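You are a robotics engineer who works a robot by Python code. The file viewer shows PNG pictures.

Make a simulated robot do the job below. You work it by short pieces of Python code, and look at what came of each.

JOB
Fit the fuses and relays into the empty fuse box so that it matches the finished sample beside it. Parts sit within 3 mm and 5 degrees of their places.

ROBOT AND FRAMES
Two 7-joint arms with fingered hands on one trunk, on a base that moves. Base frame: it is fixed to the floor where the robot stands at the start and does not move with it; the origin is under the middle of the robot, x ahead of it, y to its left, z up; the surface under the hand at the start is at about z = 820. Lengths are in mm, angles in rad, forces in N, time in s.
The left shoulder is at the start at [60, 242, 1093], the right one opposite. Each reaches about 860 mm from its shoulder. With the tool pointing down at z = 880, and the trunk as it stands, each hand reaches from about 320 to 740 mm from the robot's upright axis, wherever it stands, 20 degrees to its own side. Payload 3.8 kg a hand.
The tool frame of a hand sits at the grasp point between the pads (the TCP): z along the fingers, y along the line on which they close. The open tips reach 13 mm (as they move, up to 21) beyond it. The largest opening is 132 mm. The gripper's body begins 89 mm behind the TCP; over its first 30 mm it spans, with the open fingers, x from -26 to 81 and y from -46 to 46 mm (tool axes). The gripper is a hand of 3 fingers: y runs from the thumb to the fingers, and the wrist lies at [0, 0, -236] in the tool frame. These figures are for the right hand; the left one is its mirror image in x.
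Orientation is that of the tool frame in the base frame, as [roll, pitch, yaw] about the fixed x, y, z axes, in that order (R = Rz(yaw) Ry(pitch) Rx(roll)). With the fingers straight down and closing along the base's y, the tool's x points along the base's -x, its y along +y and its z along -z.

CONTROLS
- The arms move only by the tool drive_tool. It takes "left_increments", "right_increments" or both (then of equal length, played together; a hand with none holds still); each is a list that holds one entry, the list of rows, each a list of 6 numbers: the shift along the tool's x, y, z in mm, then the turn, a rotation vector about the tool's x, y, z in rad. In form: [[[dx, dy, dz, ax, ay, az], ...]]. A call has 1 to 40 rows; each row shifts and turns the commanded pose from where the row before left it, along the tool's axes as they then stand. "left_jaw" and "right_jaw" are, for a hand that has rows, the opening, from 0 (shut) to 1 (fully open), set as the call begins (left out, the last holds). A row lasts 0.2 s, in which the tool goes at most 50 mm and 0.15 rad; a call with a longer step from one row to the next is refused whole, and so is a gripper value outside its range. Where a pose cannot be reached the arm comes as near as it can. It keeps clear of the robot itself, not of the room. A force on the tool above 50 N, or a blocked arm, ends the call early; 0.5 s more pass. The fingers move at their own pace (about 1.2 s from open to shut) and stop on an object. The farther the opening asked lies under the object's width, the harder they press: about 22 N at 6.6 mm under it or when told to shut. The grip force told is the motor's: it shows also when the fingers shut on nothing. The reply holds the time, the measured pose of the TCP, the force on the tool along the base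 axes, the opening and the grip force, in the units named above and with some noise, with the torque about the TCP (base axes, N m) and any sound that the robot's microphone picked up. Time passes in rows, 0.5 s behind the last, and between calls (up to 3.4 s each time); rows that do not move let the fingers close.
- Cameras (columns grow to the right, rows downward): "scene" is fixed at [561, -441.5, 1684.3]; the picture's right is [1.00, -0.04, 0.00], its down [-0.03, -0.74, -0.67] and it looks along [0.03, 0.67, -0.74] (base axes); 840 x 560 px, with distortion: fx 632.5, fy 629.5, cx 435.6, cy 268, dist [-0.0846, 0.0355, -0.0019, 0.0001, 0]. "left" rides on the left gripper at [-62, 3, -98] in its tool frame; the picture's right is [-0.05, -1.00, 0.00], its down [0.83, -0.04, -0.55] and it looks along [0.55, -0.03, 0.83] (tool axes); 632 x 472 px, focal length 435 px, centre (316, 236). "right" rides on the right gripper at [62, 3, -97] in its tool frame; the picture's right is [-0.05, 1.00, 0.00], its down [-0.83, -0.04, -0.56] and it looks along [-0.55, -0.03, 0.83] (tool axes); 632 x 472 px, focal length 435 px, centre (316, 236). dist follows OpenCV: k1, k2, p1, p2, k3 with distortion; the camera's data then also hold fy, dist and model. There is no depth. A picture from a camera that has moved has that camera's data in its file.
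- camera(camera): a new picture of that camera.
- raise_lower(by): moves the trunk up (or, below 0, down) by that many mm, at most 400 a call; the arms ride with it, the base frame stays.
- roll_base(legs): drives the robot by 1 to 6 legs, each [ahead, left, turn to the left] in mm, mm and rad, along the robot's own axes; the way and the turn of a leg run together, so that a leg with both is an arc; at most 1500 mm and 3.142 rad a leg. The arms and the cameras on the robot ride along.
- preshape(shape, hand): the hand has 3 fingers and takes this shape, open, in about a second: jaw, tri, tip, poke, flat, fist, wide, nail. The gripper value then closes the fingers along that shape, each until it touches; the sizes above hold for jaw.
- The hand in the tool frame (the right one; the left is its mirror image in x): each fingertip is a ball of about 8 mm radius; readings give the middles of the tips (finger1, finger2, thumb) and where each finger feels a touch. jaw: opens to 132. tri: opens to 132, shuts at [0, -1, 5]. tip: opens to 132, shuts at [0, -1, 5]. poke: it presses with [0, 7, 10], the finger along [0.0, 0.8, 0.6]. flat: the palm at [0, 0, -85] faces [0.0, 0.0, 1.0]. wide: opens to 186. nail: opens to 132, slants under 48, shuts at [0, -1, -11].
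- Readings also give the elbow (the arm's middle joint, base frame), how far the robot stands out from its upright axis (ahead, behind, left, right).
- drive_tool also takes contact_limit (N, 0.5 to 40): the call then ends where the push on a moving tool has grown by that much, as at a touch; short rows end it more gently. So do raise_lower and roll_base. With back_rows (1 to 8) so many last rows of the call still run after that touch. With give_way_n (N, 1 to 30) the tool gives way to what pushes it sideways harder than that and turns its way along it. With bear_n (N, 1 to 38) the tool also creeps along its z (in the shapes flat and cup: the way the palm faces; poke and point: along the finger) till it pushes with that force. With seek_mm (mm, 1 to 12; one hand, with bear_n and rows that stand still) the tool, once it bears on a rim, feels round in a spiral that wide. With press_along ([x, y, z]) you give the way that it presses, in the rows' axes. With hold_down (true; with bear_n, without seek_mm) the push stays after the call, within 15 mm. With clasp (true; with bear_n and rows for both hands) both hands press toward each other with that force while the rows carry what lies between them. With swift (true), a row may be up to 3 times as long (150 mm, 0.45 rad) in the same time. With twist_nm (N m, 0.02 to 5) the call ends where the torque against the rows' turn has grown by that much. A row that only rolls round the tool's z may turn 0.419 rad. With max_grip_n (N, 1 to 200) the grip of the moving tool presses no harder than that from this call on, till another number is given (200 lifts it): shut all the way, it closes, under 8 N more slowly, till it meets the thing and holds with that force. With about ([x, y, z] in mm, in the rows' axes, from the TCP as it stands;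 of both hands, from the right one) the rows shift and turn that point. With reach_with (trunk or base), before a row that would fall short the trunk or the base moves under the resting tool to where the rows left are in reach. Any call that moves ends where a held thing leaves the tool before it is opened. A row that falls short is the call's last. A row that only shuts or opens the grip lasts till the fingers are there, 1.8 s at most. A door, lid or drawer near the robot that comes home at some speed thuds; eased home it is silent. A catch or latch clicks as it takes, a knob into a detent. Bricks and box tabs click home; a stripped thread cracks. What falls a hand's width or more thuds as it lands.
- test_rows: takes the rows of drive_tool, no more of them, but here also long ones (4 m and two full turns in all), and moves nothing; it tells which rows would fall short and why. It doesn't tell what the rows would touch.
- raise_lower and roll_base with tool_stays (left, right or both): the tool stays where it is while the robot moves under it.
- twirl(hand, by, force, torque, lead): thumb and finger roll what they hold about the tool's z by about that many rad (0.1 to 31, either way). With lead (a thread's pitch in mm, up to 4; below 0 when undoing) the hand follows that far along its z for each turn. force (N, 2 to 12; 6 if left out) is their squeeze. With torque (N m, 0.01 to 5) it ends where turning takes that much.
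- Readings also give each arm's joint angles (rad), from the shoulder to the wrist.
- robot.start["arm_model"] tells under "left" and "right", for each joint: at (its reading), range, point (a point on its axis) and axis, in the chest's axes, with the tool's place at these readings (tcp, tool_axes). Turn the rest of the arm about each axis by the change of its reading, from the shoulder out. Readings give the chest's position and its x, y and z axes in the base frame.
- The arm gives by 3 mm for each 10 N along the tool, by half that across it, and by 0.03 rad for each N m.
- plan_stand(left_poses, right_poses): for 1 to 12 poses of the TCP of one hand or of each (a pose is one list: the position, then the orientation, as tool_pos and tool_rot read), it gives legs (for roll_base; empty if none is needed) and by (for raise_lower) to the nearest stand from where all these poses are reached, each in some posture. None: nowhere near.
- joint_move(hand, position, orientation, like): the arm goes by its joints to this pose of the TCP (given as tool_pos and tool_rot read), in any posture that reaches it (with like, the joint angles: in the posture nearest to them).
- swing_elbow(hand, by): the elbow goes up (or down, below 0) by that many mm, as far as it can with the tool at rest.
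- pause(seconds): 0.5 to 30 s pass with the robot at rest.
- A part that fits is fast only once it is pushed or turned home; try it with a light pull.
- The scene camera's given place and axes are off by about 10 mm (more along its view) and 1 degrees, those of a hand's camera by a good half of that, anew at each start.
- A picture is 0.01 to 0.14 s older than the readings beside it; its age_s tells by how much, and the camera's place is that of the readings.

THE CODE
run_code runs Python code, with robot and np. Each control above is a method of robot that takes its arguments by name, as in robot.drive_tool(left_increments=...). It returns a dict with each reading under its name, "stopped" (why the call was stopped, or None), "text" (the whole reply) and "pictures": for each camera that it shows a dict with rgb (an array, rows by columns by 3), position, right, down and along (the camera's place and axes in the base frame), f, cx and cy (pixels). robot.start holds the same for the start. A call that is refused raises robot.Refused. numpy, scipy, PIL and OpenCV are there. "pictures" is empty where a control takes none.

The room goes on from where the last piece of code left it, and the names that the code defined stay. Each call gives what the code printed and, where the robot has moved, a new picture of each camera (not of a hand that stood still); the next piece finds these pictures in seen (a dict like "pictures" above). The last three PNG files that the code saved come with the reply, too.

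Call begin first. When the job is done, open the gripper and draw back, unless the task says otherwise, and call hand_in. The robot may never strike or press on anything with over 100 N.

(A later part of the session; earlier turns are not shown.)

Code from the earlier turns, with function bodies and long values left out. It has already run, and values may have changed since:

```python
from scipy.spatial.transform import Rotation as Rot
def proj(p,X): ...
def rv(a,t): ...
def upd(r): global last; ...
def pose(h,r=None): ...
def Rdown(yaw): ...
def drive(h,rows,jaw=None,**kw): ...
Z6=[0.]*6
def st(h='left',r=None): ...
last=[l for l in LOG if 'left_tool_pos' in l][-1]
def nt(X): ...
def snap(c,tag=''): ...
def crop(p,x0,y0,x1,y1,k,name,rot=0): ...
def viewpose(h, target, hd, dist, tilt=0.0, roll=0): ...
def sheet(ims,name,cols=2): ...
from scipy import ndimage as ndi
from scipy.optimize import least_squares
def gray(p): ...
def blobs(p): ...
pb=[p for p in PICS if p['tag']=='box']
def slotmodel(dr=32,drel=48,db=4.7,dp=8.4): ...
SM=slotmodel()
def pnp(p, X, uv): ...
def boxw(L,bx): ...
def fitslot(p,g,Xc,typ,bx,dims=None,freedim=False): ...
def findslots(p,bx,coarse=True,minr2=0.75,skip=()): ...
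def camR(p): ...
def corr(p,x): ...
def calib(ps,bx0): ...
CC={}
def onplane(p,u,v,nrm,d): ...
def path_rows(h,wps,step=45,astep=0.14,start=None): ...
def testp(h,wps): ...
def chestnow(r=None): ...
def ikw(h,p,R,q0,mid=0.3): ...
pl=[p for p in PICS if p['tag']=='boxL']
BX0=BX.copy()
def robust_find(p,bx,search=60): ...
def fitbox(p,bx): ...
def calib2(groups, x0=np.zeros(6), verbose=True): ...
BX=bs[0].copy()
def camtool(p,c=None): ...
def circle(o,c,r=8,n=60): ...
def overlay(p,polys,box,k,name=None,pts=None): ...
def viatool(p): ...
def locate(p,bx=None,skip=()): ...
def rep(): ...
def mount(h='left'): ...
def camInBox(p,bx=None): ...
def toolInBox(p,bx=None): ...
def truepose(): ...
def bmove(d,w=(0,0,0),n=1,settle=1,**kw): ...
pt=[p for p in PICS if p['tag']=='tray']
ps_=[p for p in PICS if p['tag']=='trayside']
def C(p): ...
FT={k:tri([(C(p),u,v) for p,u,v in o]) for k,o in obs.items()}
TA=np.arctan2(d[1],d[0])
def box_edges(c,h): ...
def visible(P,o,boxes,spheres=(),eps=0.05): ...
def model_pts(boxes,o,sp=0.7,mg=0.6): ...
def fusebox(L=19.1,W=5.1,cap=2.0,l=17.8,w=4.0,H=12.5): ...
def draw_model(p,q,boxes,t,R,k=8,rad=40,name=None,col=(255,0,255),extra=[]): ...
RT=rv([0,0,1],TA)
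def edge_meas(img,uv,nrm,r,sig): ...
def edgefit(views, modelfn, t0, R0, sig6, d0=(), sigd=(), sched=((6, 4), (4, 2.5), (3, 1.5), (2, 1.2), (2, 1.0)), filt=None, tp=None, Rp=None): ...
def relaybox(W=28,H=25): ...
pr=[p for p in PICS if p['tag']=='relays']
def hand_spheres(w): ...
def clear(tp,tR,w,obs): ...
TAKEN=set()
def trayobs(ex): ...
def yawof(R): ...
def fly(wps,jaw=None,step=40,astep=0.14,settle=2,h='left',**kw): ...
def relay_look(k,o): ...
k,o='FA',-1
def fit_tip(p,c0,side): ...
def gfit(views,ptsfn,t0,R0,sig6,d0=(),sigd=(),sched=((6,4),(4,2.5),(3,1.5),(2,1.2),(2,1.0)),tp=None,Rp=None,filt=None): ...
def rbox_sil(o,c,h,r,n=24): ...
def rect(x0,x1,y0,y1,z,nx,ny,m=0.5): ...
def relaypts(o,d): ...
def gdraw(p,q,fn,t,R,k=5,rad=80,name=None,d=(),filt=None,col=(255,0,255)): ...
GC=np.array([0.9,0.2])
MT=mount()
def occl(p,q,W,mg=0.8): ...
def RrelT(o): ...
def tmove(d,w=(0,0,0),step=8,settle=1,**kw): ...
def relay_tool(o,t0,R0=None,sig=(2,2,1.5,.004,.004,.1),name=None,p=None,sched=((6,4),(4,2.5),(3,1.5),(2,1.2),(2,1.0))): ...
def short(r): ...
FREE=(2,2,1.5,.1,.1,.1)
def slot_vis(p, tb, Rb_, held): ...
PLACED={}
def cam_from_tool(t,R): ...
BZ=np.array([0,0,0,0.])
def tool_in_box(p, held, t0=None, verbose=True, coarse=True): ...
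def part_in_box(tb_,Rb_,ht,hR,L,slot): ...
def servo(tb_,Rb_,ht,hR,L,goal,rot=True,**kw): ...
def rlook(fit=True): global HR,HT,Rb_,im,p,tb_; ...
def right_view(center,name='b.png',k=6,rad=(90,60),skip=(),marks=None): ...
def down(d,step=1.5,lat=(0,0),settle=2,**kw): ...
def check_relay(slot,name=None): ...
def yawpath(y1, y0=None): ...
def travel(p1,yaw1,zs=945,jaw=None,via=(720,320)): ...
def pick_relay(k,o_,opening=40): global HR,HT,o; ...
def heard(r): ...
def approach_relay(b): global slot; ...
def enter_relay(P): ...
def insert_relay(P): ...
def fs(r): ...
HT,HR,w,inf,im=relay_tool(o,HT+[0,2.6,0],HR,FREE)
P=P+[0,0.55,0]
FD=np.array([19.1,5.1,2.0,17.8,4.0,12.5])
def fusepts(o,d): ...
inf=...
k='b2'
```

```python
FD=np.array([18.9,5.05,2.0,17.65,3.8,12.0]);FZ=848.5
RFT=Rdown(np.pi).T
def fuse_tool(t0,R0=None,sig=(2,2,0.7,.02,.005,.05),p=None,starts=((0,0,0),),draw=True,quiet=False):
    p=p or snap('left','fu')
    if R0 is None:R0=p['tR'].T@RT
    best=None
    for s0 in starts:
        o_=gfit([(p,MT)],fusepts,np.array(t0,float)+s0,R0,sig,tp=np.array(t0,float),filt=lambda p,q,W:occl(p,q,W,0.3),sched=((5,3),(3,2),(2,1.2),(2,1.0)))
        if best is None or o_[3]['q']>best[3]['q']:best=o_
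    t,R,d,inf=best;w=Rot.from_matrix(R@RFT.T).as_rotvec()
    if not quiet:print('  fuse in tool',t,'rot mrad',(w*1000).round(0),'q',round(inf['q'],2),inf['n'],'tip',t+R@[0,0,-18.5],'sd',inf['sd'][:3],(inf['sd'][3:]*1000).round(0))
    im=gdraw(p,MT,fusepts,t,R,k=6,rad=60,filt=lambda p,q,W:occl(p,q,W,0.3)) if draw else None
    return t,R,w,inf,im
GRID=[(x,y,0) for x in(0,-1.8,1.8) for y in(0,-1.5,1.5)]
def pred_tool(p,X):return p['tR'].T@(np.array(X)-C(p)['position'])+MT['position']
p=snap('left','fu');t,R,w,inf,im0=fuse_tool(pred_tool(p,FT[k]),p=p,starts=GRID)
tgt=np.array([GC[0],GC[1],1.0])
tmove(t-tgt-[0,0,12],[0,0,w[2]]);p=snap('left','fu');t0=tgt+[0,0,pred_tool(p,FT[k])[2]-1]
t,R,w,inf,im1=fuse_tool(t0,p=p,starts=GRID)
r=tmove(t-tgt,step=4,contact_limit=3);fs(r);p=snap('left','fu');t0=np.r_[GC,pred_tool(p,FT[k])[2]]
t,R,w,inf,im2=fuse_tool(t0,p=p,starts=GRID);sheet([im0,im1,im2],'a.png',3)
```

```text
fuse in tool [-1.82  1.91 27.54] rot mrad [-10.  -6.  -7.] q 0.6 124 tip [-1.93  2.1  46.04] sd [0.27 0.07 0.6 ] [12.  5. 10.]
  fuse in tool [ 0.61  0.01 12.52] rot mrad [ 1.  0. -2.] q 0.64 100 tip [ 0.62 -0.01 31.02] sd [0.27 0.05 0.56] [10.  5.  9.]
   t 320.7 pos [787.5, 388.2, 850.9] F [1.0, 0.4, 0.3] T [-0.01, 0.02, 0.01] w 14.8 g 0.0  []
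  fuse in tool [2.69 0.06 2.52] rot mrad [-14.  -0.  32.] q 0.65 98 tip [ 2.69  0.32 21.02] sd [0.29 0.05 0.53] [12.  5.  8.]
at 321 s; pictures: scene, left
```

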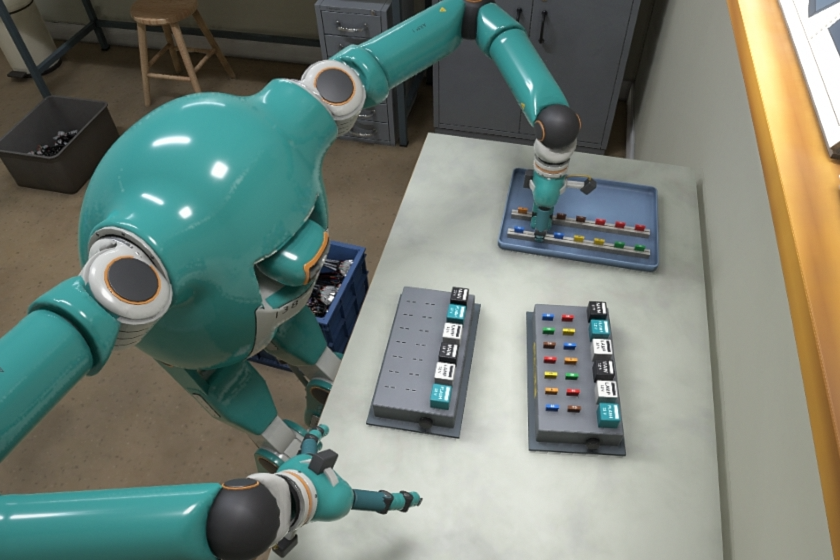

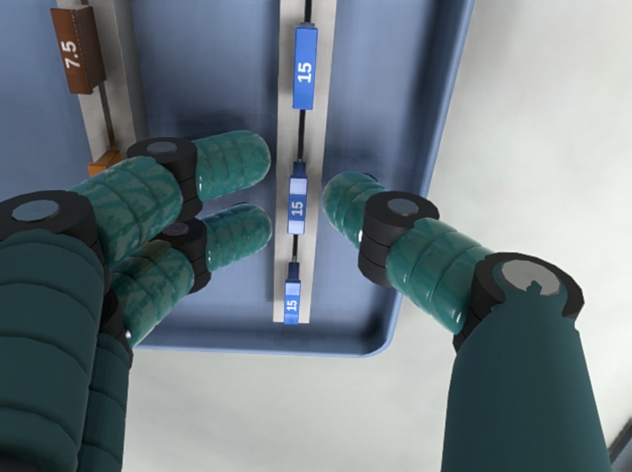

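View /workdir/runs/start0/a.png

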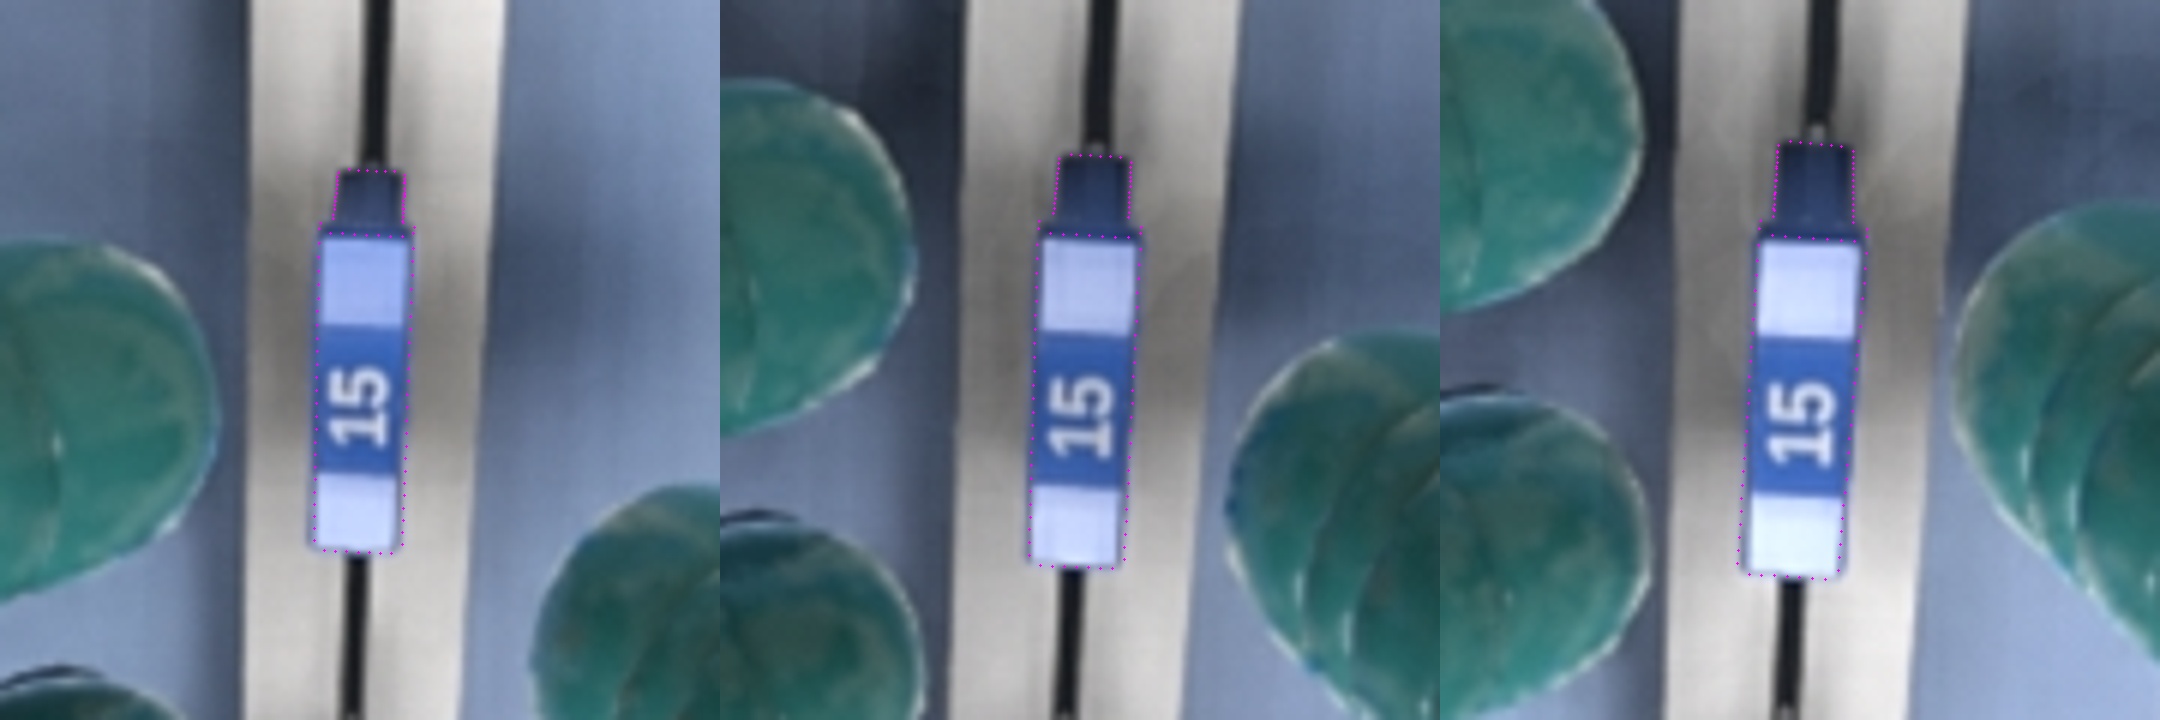

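```python
for i in range(5):
    e=t-tgt
    if abs(e[0])<0.6 and abs(e[1])<0.7 and abs(e[2])<0.8:break
    tmove(e*0.8,contact_limit=3);p=snap('left','fu');t0=np.r_[GC,pred_tool(p,FT[k])[2]]
    t,R,w,inf,im2=fuse_tool(t0,p=p,sig=(2,2,0.7,.01,.005,.01),starts=GRID)
r=drive('left',[Z6]*4,jaw=0);short(r)
FFREE=(1.5,1.5,0.7,.1,.03,.05)
t,R,w,inf,im1=fuse_tool(t,R,FFREE,starts=GRID)
r=tmove([0,0,-10],step=2.5,settle=0,contact_limit=8);short(r)
r=tmove([0,0,-25],step=8,settle=2);short(r)
t,R,w,inf,im2=fuse_tool(t,R,FFREE,starts=GRID);sheet([im1,im2],'a.png')
```

```text
fuse in tool [ 1.32 -0.17  1.2 ] rot mrad [-4.  0.  5.] q 0.62 98 tip [ 1.32 -0.1  19.7 ] sd [0.28 0.04 0.54] [8. 5. 6.]
    time: 322.9 | left_tool_pos: [787.3, 386.8, 849.5] | left_tool_rot: [-3.138, 0.001, 2.898] | left_ft_force: [0.6, -1.0, -0.3] | left_mean force: [0.42, -0.07, 0.12] | left_wrist_torque: [0.02, -0.03, -0.08] | left_grip_width: 0.6 | left_grasp_force: 22.6 | left_fingertips: [[-12.0, 6.5, 3.9], [12.3, 8.4, 5.3], [-0.2, -7.3, 2.9]] | left_touch: [[-6.6, 3.0, 2.7], [12.2, 3.5, 5.4], [0.1, -0.6, 2.3]]
  fuse in tool [2.95 2.36 1.05] rot mrad [149.  -3. -40.] q 0.51 89 tip [ 2.84 -0.39 19.35] sd [0.43 0.06 0.64] [13. 26.  9.]
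    time: 324.2 | left_tool_pos: [785.8, 389.0, 860.6] | left_tool_rot: [-3.138, 0.001, 2.9] | left_ft_force: [1.0, -0.2, 1.2] | left_wrist_torque: [0.01, 0.0, 0.01] | left_grip_width: 0.1 | left_grasp_force: 18.4 | left_fingertips: [[-11.9, -0.6, 3.1], [11.7, 6.5, 5.0], [0.5, -3.9, 1.3]] | left_touch: [-, [8.1, 3.2, 3.0], [1.2, 0.0, 2.8]]
    time: 325.6 | left_tool_pos: [786.6, 387.8, 885.3] | left_tool_rot: [-3.138, 0.001, 2.9] | left_ft_force: [0.1, 1.1, 0.0] | left_mean force: [0.37, 0.11, -0.42] | left_wrist_torque: [-0.02, 0.01, -0.05] | left_grip_width: 0.1 | left_grasp_force: 21.7 | left_fingertips: [[-12.1, 0.3, 2.3], [11.7, 6.5, 5.0], [0.5, -3.9, 1.3]] | left_touch: [-, [7.1, 3.3, 3.3], [1.1, 1.0, 2.6]]
  fuse in tool [2.98 2.73 1.06] rot mrad [134.  -3. -55.] q 0.31 16 tip [ 2.86  0.26 19.39] sd [1.5  0.27 0.69] [97. 30. 36.]
at 326 s; pictures: scene, left, a.png
```

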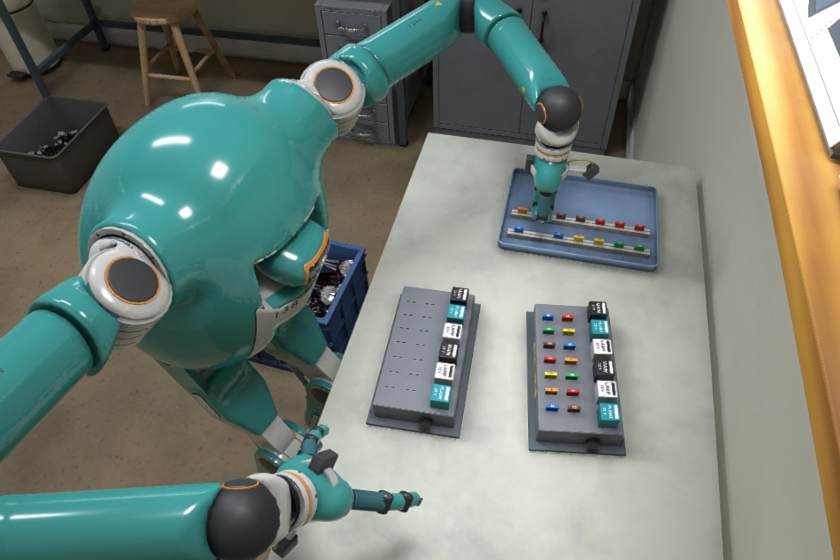

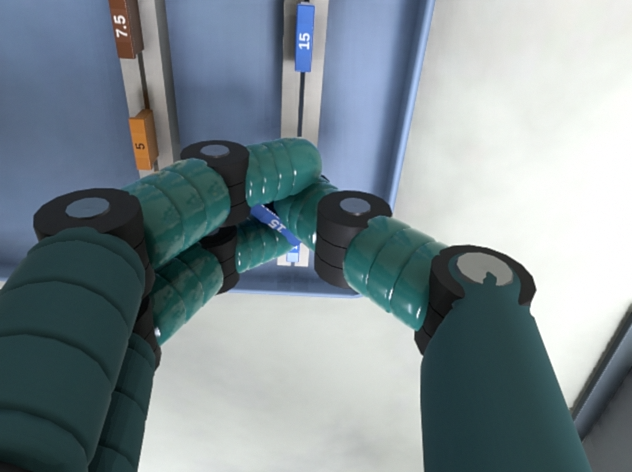

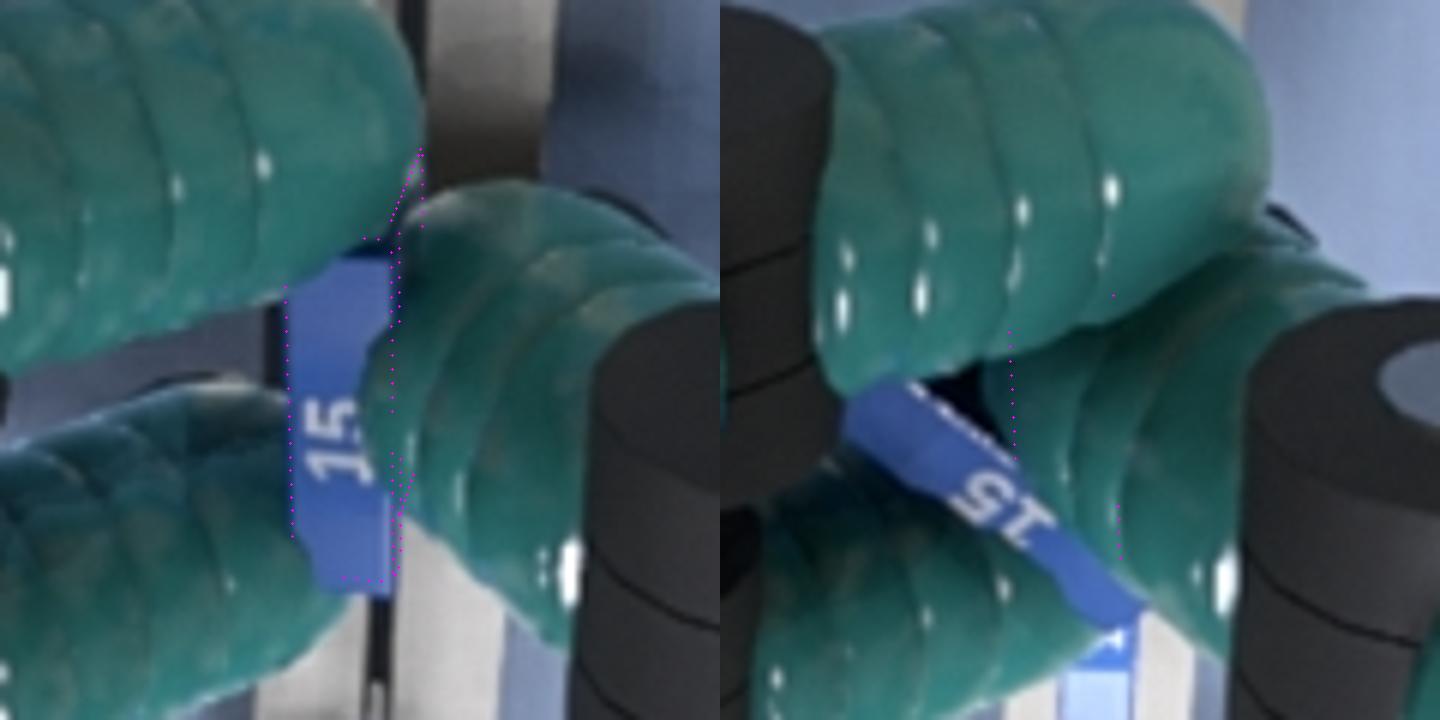

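```python
TAKEN.add('b2')
p0=snap('left','held');r=upd(robot.pause(seconds=2));short(r);p1_=snap('left','held')
sheet([overlay(pp,[],(230,160,340,270),6) for pp in(p0,p1_)],'a.png')
tg=boxw(np.array([-38,-70,12.]),BX)[0]
for hd in(1.2,1.35):
    p1,R1=viewpose('right',tg,BX[3]+hd,215,0.72);tx=testp('right',[(p1,R1)]);print(hd,p1,(p1-BX[:3])@rv([0,0,1],BX[3]),tx[:400])
```

```text
time: 327.6 | left_tool_pos: [786.4, 387.7, 885.0] | left_tool_rot: [-3.138, 0.001, 2.9] | left_ft_force: [-0.4, -0.1, 0.3] | left_mean force: [-0.05, -0.16, -0.02] | left_wrist_torque: [0.01, -0.03, 0.0] | left_grip_width: 0.1 | left_grasp_force: 22.4 | left_fingertips: [[-12.1, 0.3, 2.3], [11.7, 6.5, 5.0], [0.5, -3.9, 1.3]] | left_touch: [-, [7.6, 3.6, 3.4], [0.8, 0.0, 3.3]]
1.2 [451.87 -17.   901.58] [ -76.22 -158.78   35.52] every row is in reach
right fingertips at the last pose, as now bent (base frame): [[386.0, 20.0, 891.0], [396.0, 35.0, 906.0], [515.0, -55.0, 899.0]]
1.35 [464.3  -24.43 901.58] [ -62.52 -163.5    35.52] every row is in reach
right fingertips at the last pose, as now bent (base frame): [[394.0, 2.0, 890.0], [401.0, 19.0, 906.0], [533.0, -52.0, 899.0]]
at 328 s; pictures: scene, a.png
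```

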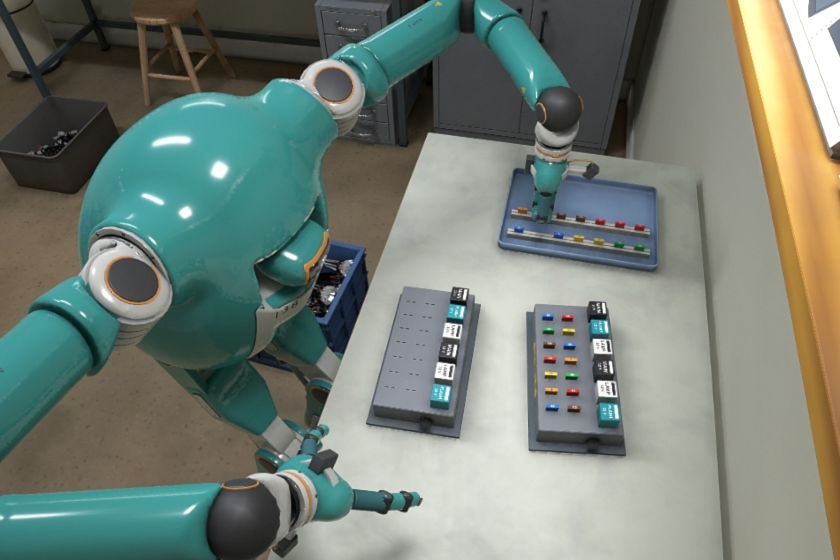

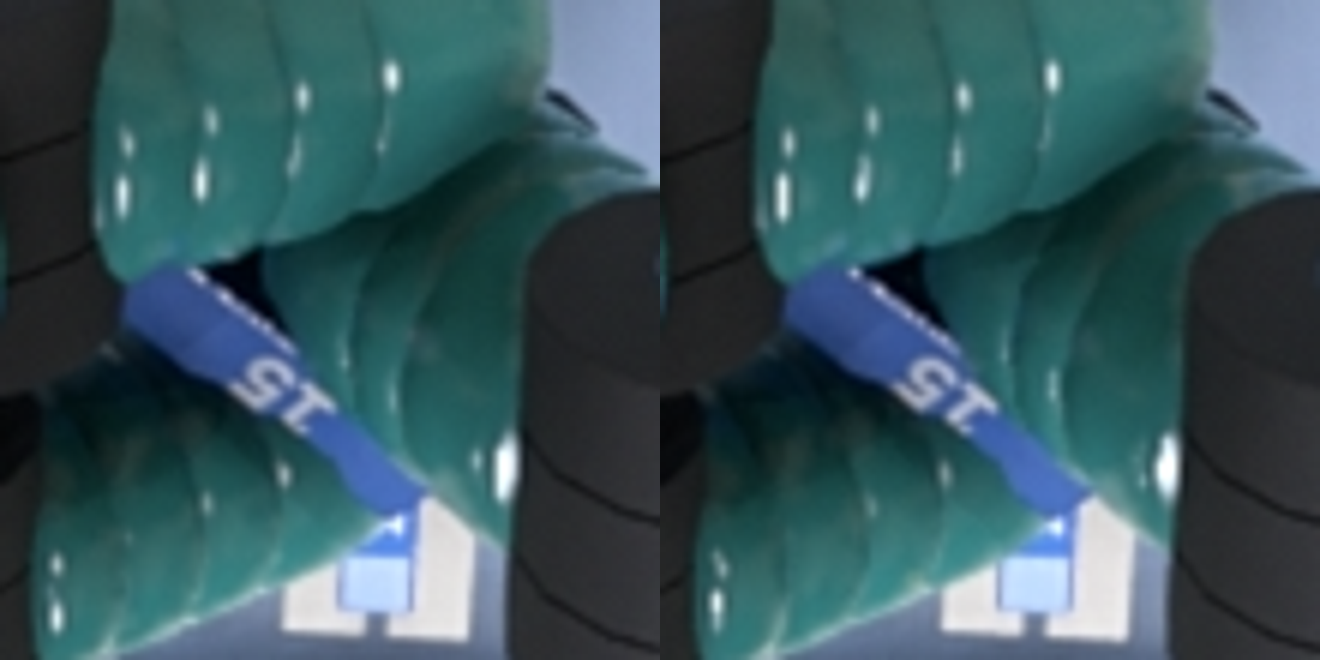

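```python
fly([(p1,R1)],h='right');st('right');PSIDE,RSIDE=p1,R1
slot=np.array([-38,-84,0.])
ims=[];VW=[]
def both(tag='fv'):
    pL=snap('left',tag);pR=snap('right',tag);return pL,pR
for i,yw in enumerate((-0.82+1.35,-0.82)):
    if i==0:travel(boxw(slot+[0,5,45],BX)[0],np.pi+BX[3]+yw,zs=930)
    else:fly([(pose('left')[0],Rdown(np.pi+BX[3]+yw))])
    pL,pR=both();VW.append((pL,pR));tool_in_box(pL,(None,None,None))
    c=proj(C(pR),pose('left')[0]-[0,0,10])[0].round();ims.append(overlay(pR,[],(c[0]-50,c[1]-50,c[0]+50,c[1]+50),8)[::-1,::-1])
sheet(ims,'a.png');short(last)
```

```text
t 328.9 right [463.4, -25.5, 902.8] [-3.141, 0.719, -1.999] F [0.2, 0.5, 0.3] w 131.9 g 0.1 q [1.285, 1.709, -1.019, 2.332, 2.161, -0.812, -2.532]  
  tool in box [-40.24 -78.2   44.97] vs read [ 0.87 -0.4  -0.65] drot [ 0.4  0.9 -1. ] slots 7 / 26 rms 0.1
  tool in box [-41.01 -77.85  42.79] vs read [-1.05 -0.49 -0.49] drot [ 0.4 -0.   0.9] slots 3 / 5 rms 0.08
    time: 334.8 | left_tool_pos: [504.7, 54.8, 909.2] | left_tool_rot: [-3.138, 0.001, 2.119] | left_ft_force: [0.4, 0.1, -0.3] | left_mean force: [0.2, -0.2, -0.38] | left_wrist_torque: [-0.02, 0.02, 0.01] | left_grip_width: 0.1 | left_grasp_force: 21.7 | left_fingertips: [[-12.6, -0.3, 2.4], [11.5, 5.1, 4.3], [0.3, -4.4, 2.9]] | left_touch: [-, [7.8, 1.2, 2.8], [2.1, -1.1, 2.9]]
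at 335 s; pictures: scene, right, left, a.png
```

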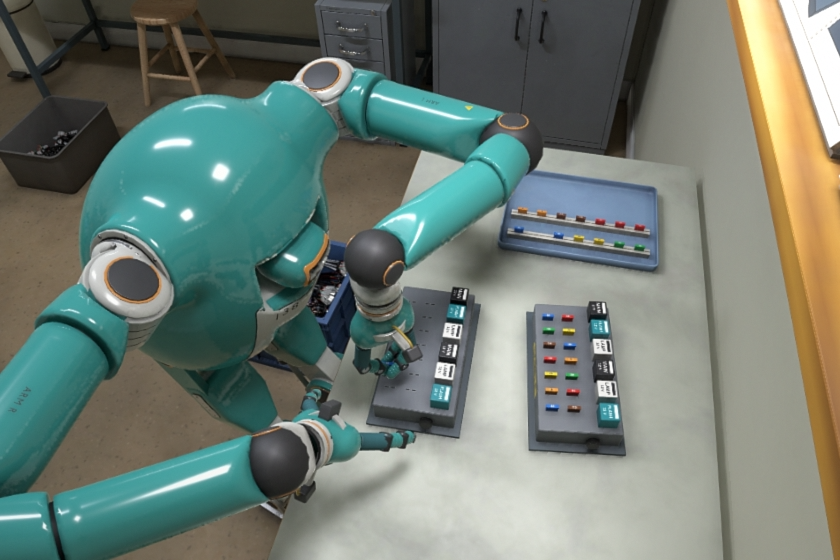

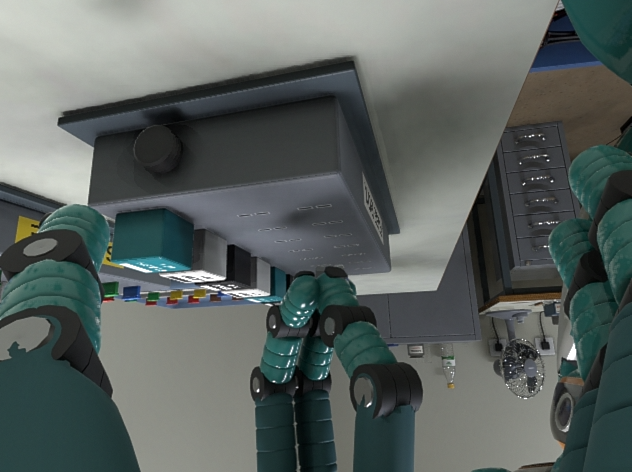

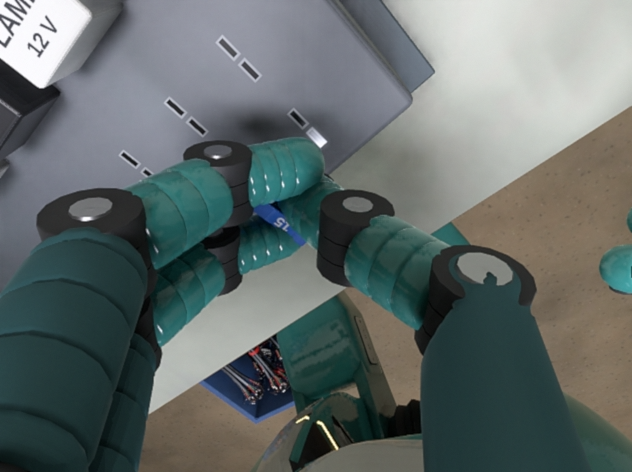

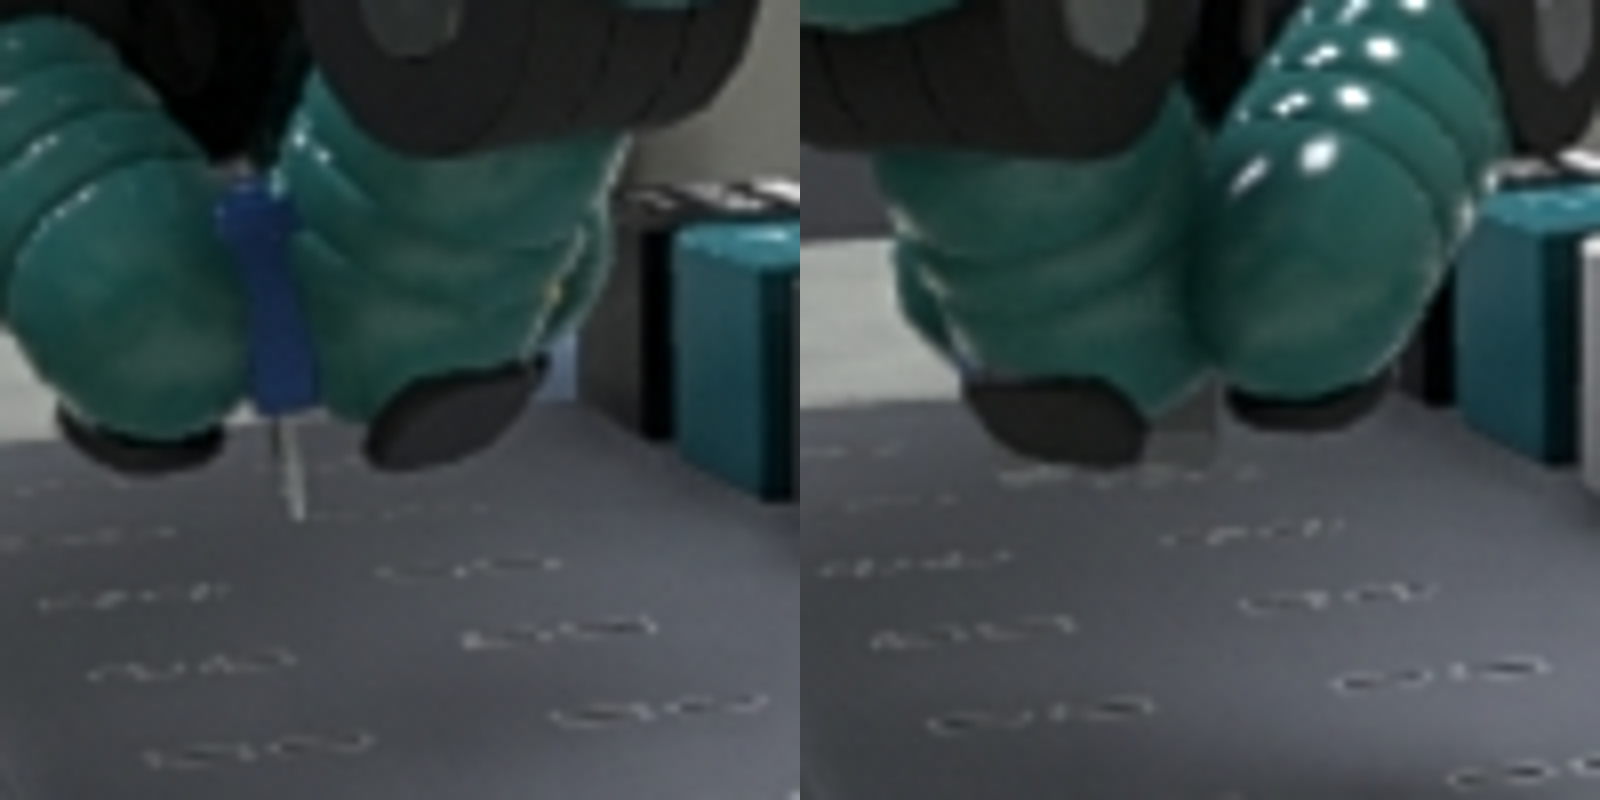

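```python
VW=[];ims=[]
for yw in(-0.82,-0.35,0.1,0.53,1.0,1.5):
    fly([(boxw(slot+[0,5,55],BX)[0],Rdown(np.pi+BX[3]+yw))])
    pL,pR=both();tb_,Rb_,n=tool_in_box(pL,(None,None,None));VW.append((pL,pR,tb_,Rb_,n))
    c=proj(C(pR),pose('left')[0]-[0,0,12])[0].round();ims.append(overlay(pR,[],(c[0]-36,c[1]-36,c[0]+36,c[1]+36),8)[::-1,::-1])
sheet(ims,'a.png',3);short(last)
```

```text
tool in box [-40.13 -79.2   55.56] vs read [ 0.24 -1.16 -0.82] drot [ 0.7  0.1 -1.3] slots 5 / 7 rms 0.09
  tool in box [-36.62 -79.42  53.22] vs read [ 0.67 -1.22 -1.33] drot [ 0.8 -0.3 -0.5] slots 9 / 19 rms 0.08
  tool in box [-36.53 -79.18  53.  ] vs read [ 1.24 -0.78 -0.39] drot [-2.4  4.2  0.2] slots 11 / 25 rms 0.11
  tool in box [-36.42 -78.76  53.83] vs read [ 1.66  0.22 -0.23] drot [1.1 0.9 0.5] slots 8 / 26 rms 0.09
  tool in box [-36.41 -78.38  54.03] vs read [ 1.09  0.7  -0.51] drot [-0.3  0.2 -0.6] slots 6 / 26 rms 0.08
  tool in box [-37.33 -78.19  54.71] vs read [ 0.42  0.78 -0.63] drot [-0.5  0.4 -0.8] slots 5 / 26 rms 0.07
    time: 342.0 | left_tool_pos: [506.3, 53.4, 921.3] | left_tool_rot: [-3.139, -0.001, -1.844] | left_ft_force: [0.8, 0.0, 0.7] | left_mean force: [0.14, 0.27, -0.58] | left_wrist_torque: [0.0, 0.02, 0.02] | left_grip_width: 0.1 | left_grasp_force: 21.8 | left_fingertips: [[-12.6, -0.3, 2.4], [11.5, 5.1, 4.3], [0.3, -4.4, 2.9]] | left_touch: [-, [8.1, 1.7, 2.9], [1.5, -0.7, 2.4]]
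at 342 s; pictures: scene, left, a.png
```

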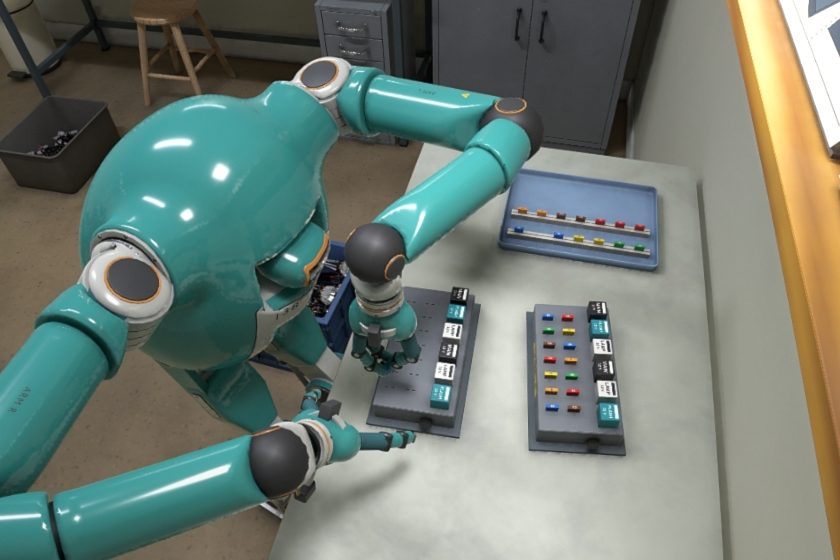

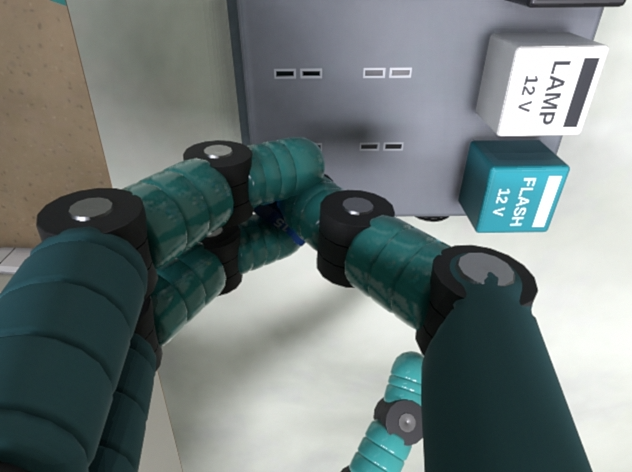

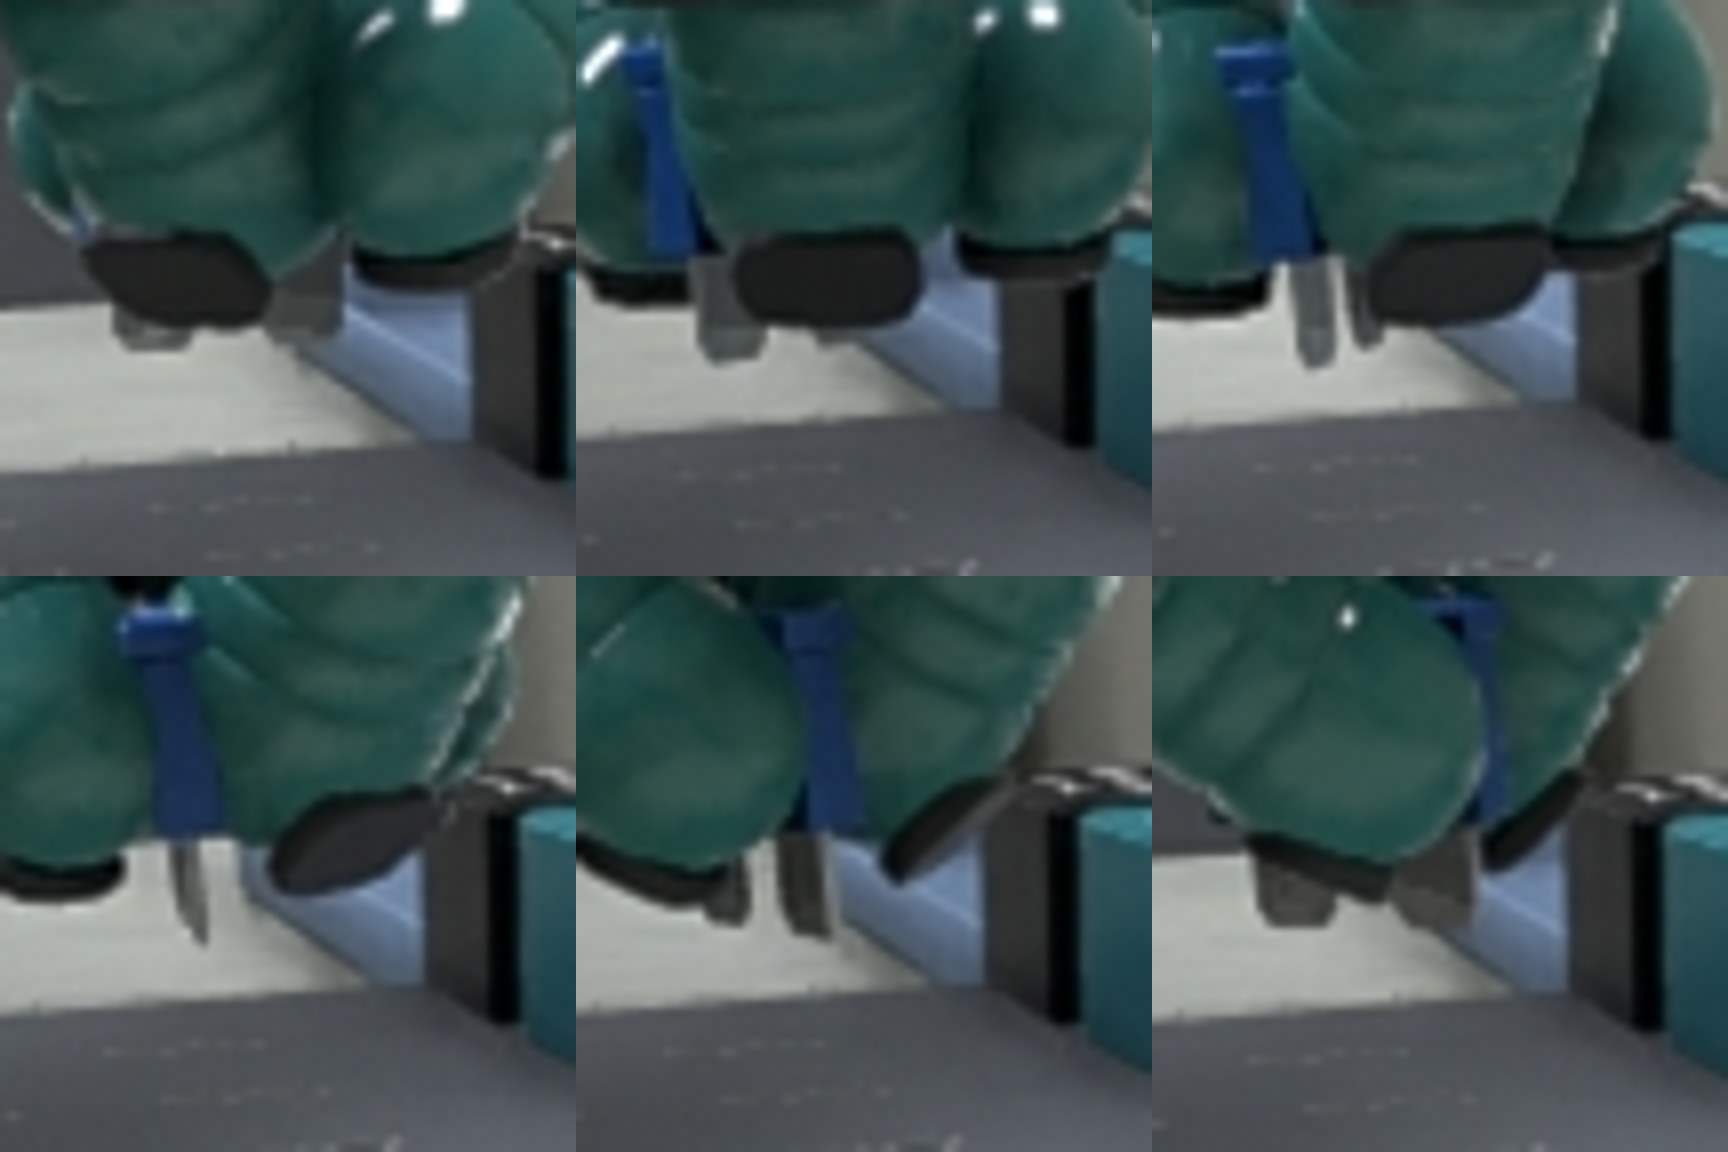

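```python
def right_in_box(pR,sel=None,verbose=True):
    Rb=rv([0,0,1],BX[3]);q=C(pR);o=dict(q);o['position']=Rb.T@(q['position']-BX[:3])
    for k in('right','down','along'):o[k]=Rb.T@q[k]
    g=gray(pR);ok=(SM[:,3]==0)&(SM[:,1]<30)&visible(SM[:,:3]+[0,0,.1],o['position'],list(PLACED.values()))
    if sel is not None:ok&=sel
    ids=np.where(ok)[0]
    def mk(x):
        c=dict(o);Rm=Rot.from_rotvec(x[:3]).as_matrix()
        for k in('right','down','along'):c[k]=Rm@o[k]
        c['position']=o['position']+x[3:];return c
    # brightness template of the rims, coarse search over the camera's place
    hp=ndi.gaussian_filter(np.abs(g-ndi.median_filter(g,9)),0.7)
    pts=np.vstack([SM[ids,:3]+[dx,dy,0] for dx in(-3,0,3) for dy in(-1.3,0,1.3)]);out=np.vstack([SM[ids,:3]+[dx,0,0] for dx in(-5.5,5.5)])
    sc=lambda c,X,s:ndi.map_coordinates(hp,(proj(c,X)+s).T[::-1],order=1).mean()
    best=max(((sc(o,pts,np.array([a,b]))-0.5*sc(o,out,np.array([a,b])),a,b) for a in np.arange(-9,9.1,.5) for b in np.arange(-7,7.1,.5)))
    dist=np.linalg.norm(SM[ids[:],:3].mean(0)-o['position']);x=np.r_[0,0,0,-(best[1]*o['right']+best[2]*o['down'])*dist/434.7]
    for it in range(3):
        c=mk(x);idx=[];uv=[]
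        for i in ids:
            f=fitslot(c,g,SM[i,:3],0,BZ)
            if f and f[1]>0.45 and abs(f[3][0])<1 and abs(f[3][1])<2:idx.append(i);uv.append(f[0])
        if len(idx)<2:break
        s=least_squares(lambda x:np.r_[(proj(mk(x),SM[idx,:3])-uv).ravel()/0.2,x[:3]/0.008,x[3:]/3],x,loss='soft_l1',f_scale=1.5,x_scale=[.01]*3+[1]*3);x=s.x
    if verbose:print('  right cam',best[1:],len(idx),'/',len(ids),(x[:3]*1000).round(1),x[3:],round(s.fun[:-6].std()*0.2,2))
    return mk(x)
RCs=[right_in_box(v[1]) for v in VW]
man=[{'A':(155,349),'B':(305,343)},{'A':(159,360)},{'A':(168,367),'B':(216,347),'c':(105,50),'b':(130,258)},{'A':(203,368),'c':(160,42),'b':(191,262)},{'A':(236,361),'B':(152,346),'c':(242,36),'b':(260,253)},{'A':(288,351),'B':(145,348)}]
OB=[]
for v,rc,m in zip(VW,RCs,man):
    pL,pR,tb_,Rb_,n=v;c=proj(C(pR),pL['tp']-[0,0,12])[0].round()
    for kk,(X,Y) in m.items():OB.append((rc,tb_,Rb_,kk,c-36+(575-np.array([X,Y])+0.5)/8-0.5))
def fpt(kk,L):return np.array({'A':[-4.7,0,-L],'B':[4.7,0,-L],'c':[-9.5,0,0],'b':[-8.8,0,-12]}[kk],float)
R00=rv([0,0,1],-0.82)@RFT
def res(x):
    R=Rot.from_rotvec(x[3:6]).as_matrix()@R00
    return np.concatenate([proj(rc,tb+Rb@(x[:3]+R@fpt(kk,x[6]))+x[7:10])[0]-uv for rc,tb,Rb,kk,uv in OB]+[x[7:10]/[1,1,.5]*0.3])
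s_=least_squares(res,np.r_[5,1,0,0,0,0,18.5,0,0,0]);x=s_.x;print(x,s_.fun.reshape(-1)[:-3].reshape(-1,2).T)
HT=x[:3].copy();HR=Rot.from_rotvec(x[3:6]).as_matrix()@R00;FL=x[6];print(HR,'tip',HT+HR@[0,0,-FL])
sheet([gdraw(VW[i][0],MT,fusepts,HT,HR,k=6,rad=55) for i in(0,2)],'a.png')
```

```text
right cam (np.float64(5.0), np.float64(0.5)) 14 / 20 [ -5.7 -18.8  26.7] [ 6.34 -3.33 -0.05] 0.16
  right cam (np.float64(1.5), np.float64(0.5)) 14 / 20 [ -4.2 -18.6  27.6] [ 6.83 -2.53 -0.61] 0.14
  right cam (np.float64(4.5), np.float64(0.0)) 8 / 20 [ -4.9 -18.1  26. ] [ 6.38 -2.57 -0.34] 0.09
  right cam (np.float64(4.5), np.float64(0.0)) 7 / 20 [ 10.6 -21.9   1.9] [ 3.36  4.73 -6.06] 0.47
  right cam (np.float64(4.5), np.float64(0.0)) 13 / 20 [ -4.5 -18.9  26.6] [ 6.56 -2.45 -0.54] 0.07
Traceback (most recent call last):
  File "code70", line 27, in <module>
    RCs=[right_in_box(v[1]) for v in VW]
         ~~~~~~~~~~~~^^^^^^
  File "code70", line 25, in right_in_box
    if verbose:print('  right cam',best[1:],len(idx),'/',len(ids),(x[:3]*1000).round(1),x[3:],round(s.fun[:-6].std()*0.2,2))
                                                                                                    ^
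UnboundLocalError: cannot access local variable 's' where it is not associated with a value
at 342 s; pictures: none, as the robot has not moved
```

```python
def right_in_box(pR,sel=None,verbose=True,rng=(4,3)):
    Rb=rv([0,0,1],BX[3]);q=C(pR);o=dict(q);o['position']=Rb.T@(q['position']-BX[:3])
    for k in('right','down','along'):o[k]=Rb.T@q[k]
    g=gray(pR);ok=(SM[:,3]==0)&(SM[:,1]<30)&visible(SM[:,:3]+[0,0,.1],o['position'],list(PLACED.values()))
    if sel is not None:ok&=sel
    ids=np.where(ok)[0]
    def mk(x):
        c=dict(o);Rm=Rot.from_rotvec(x[:3]).as_matrix()
        for k in('right','down','along'):c[k]=Rm@o[k]
        c['position']=o['position']+x[3:];return c
    hp=ndi.gaussian_filter(np.abs(g-ndi.median_filter(g,9)),0.7)
    pts=np.vstack([SM[ids,:3]+[dx,dy,0] for dx in(-3,0,3) for dy in(-1.3,0,1.3)]);out=np.vstack([SM[ids,:3]+[dx,0,0] for dx in(-5.5,5.5)])
    sc=lambda c,X,s:ndi.map_coordinates(hp,(proj(c,X)+s).T[::-1],order=1).mean()
    best=max(((sc(o,pts,np.array([a,b]))-0.5*sc(o,out,np.array([a,b])),float(a),float(b)) for a in np.arange(-rng[0],rng[0]+.1,.5) for b in np.arange(-rng[1],rng[1]+.1,.5)))
    dist=np.linalg.norm(SM[ids[:],:3].mean(0)-o['position']);x=np.r_[0,0,0,-(best[1]*o['right']+best[2]*o['down'])*dist/434.7];s=None
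    for it in range(3):
        c=mk(x);idx=[];uv=[]
        for i in ids:
            f=fitslot(c,g,SM[i,:3],0,BZ)
            if f and f[1]>0.45 and abs(f[3][0])<1 and abs(f[3][1])<2:idx.append(i);uv.append(f[0])
        if len(idx)<2:break
        s=least_squares(lambda x:np.r_[(proj(mk(x),SM[idx,:3])-uv).ravel()/0.2,x[:3]/RSIG,x[3:]/2],x,loss='soft_l1',f_scale=1.5,x_scale=[.01]*3+[1]*3);x=s.x
    pR['idx'],pR['uv']=np.array(idx),np.array(uv)
    if verbose:print('  right cam',best[1:],len(idx),'/',len(ids),(x[:3]*1000).round(1),x[3:],round(s.fun[:-6].std()*0.2,2) if s else None)
    return mk(x)
RSIG=0.008
for i in(0,1,4):right_in_box(VW[i][1],rng=(9,7))
b0,_=fitbox(pl[0],BX0);print(b0)
CC['right'],bs=calib2([(pb,b0,3),([VW[i][1] for i in(0,1,4)],BX,3)],CC['right']);print(CC['right']*[1000,1000,1000,1,1,1],bs)
RSIG=0.004
RCs=[right_in_box(v[1]) for v in VW]
man=[{'A':(155,349),'B':(305,343)},{'A':(159,360)},{'A':(168,367),'B':(216,347),'c':(105,50),'b':(130,258)},{'A':(203,368),'c':(160,42),'b':(191,262)},{'A':(236,361),'B':(152,346),'c':(242,36),'b':(260,253)},{'A':(288,351),'B':(145,348)}]
CCold=np.array([2.11e-3,-15.38e-3,24.17e-3,-0.01,-1.38,-4.74])
OB=[]
for v,rc,m in zip(VW,RCs,man):
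    pL,pR,tb_,Rb_,n=v;c=proj(corr(pR,CCold),pL['tp']-[0,0,12])[0];print(c);c=c.round()
    for kk,(X,Y) in m.items():OB.append((rc,tb_,Rb_,kk,c-36+(575-np.array([X,Y])+0.5)/8-0.5))
def fpt(kk,L):return np.array({'A':[-4.7,0,-L],'B':[4.7,0,-L],'c':[-9.5,0,0],'b':[-8.8,0,-12]}[kk],float)
R00=rv([0,0,1],-0.82)@RFT
def res(x):
    R=Rot.from_rotvec(x[3:6]).as_matrix()@R00
    return np.concatenate([proj(rc,tb+Rb@(x[:3]+R@fpt(kk,x[6]))+x[7:10])[0]-uv for rc,tb,Rb,kk,uv in OB]+[x[7:10]/[1,1,.5]*0.3])
s_=least_squares(res,np.r_[5,1,0,0,0,0,18.5,0,0,0]);x=s_.x;print(x,'\n',s_.fun.reshape(-1)[:-3].reshape(-1,2).T)
HT=x[:3].copy();HR=Rot.from_rotvec(x[3:6]).as_matrix()@R00;FL=x[6];print(HR,'tip',HT+HR@[0,0,-FL])
sheet([gdraw(VW[i][0],MT,fusepts,HT,HR,k=6,rad=55) for i in(0,2)],'a.png')
```

```text
right cam (5.0, 0.5) 14 / 20 [ -5.2 -19.   26.6] [ 6.38 -3.04 -0.26] 0.15
  right cam (1.5, 0.5) 14 / 20 [ -4.2 -18.3  27.6] [ 6.82 -2.63 -0.55] 0.14
  right cam (4.5, 0.0) 13 / 20 [ -4.5 -18.9  26.5] [ 6.54 -2.42 -0.55] 0.07
[580.67  27.76 866.53  -0.25]
3 52 [ 0.4  -0.14] [0.13 0.1 ]
4 52 [-0.6  -0.58] [0.39 0.33]
5 52 [0.2  0.46] [0.2  0.36]
6 52 [0.15 0.38] [0.1  0.08]
171 14 [-0.17 -0.24] [0.21 0.16]
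173 14 [-0.17 -0.12] [0.22 0.17]
179 13 [-0.16 -0.11] [0.12 0.18]
[ 1.46  1.52 -6.9  -4.43 -0.83 -5.79] [[580.39  28.12 866.03  -0.25]
 [558.04 123.71 867.29  -0.21]]
  right cam (2.5, 2.5) 13 / 20 [0.5 5.7 3. ] [ 2.51 -0.88 -1.17] 0.12
  right cam (2.5, 2.0) 14 / 20 [0.5 5.6 2.9] [ 2.55 -0.74 -1.14] 0.14
  right cam (2.5, 2.0) 13 / 20 [-0.   5.   1.7] [ 2.19 -0.6  -1.07] 0.08
  right cam (2.5, 2.0) 13 / 20 [0.1 4.9 1.5] [ 2.16 -0.62 -1.07] 0.09
  right cam (2.5, 2.0) 12 / 20 [0.4 4.7 2. ] [ 2.32 -0.5  -1.23] 0.08
  right cam (2.5, 2.0) 13 / 20 [0.4 5.  1.5] [ 2.26 -0.3  -1.24] 0.05
[320.93 298.26]
[314.8  293.78]
[315.22 292.7 ]
[315.41 294.42]
[312.68 294.3 ]
[314.15 295.28]
[ 5.3   4.22 -3.    0.08 -0.06 -0.09 18.56 -0.15 -0.42  0.02] 
 [[-0.14  0.15  0.35 -0.11 -0.48  0.47 -0.17  0.28 -0.58 -0.17  0.11  0.34  0.29 -0.02 -0.09 -0.23]
 [-0.15  0.13 -0.41  0.24  0.34  0.1  -0.36  0.59 -0.24  0.51  0.14 -0.07 -0.13  0.16 -0.37 -0.48]]
[[-0.61  0.79  0.06]
 [ 0.79  0.61  0.08]
 [ 0.02  0.1  -1.  ]] tip [ 4.13  2.78 15.46]
at 342 s; pictures: a.png
```

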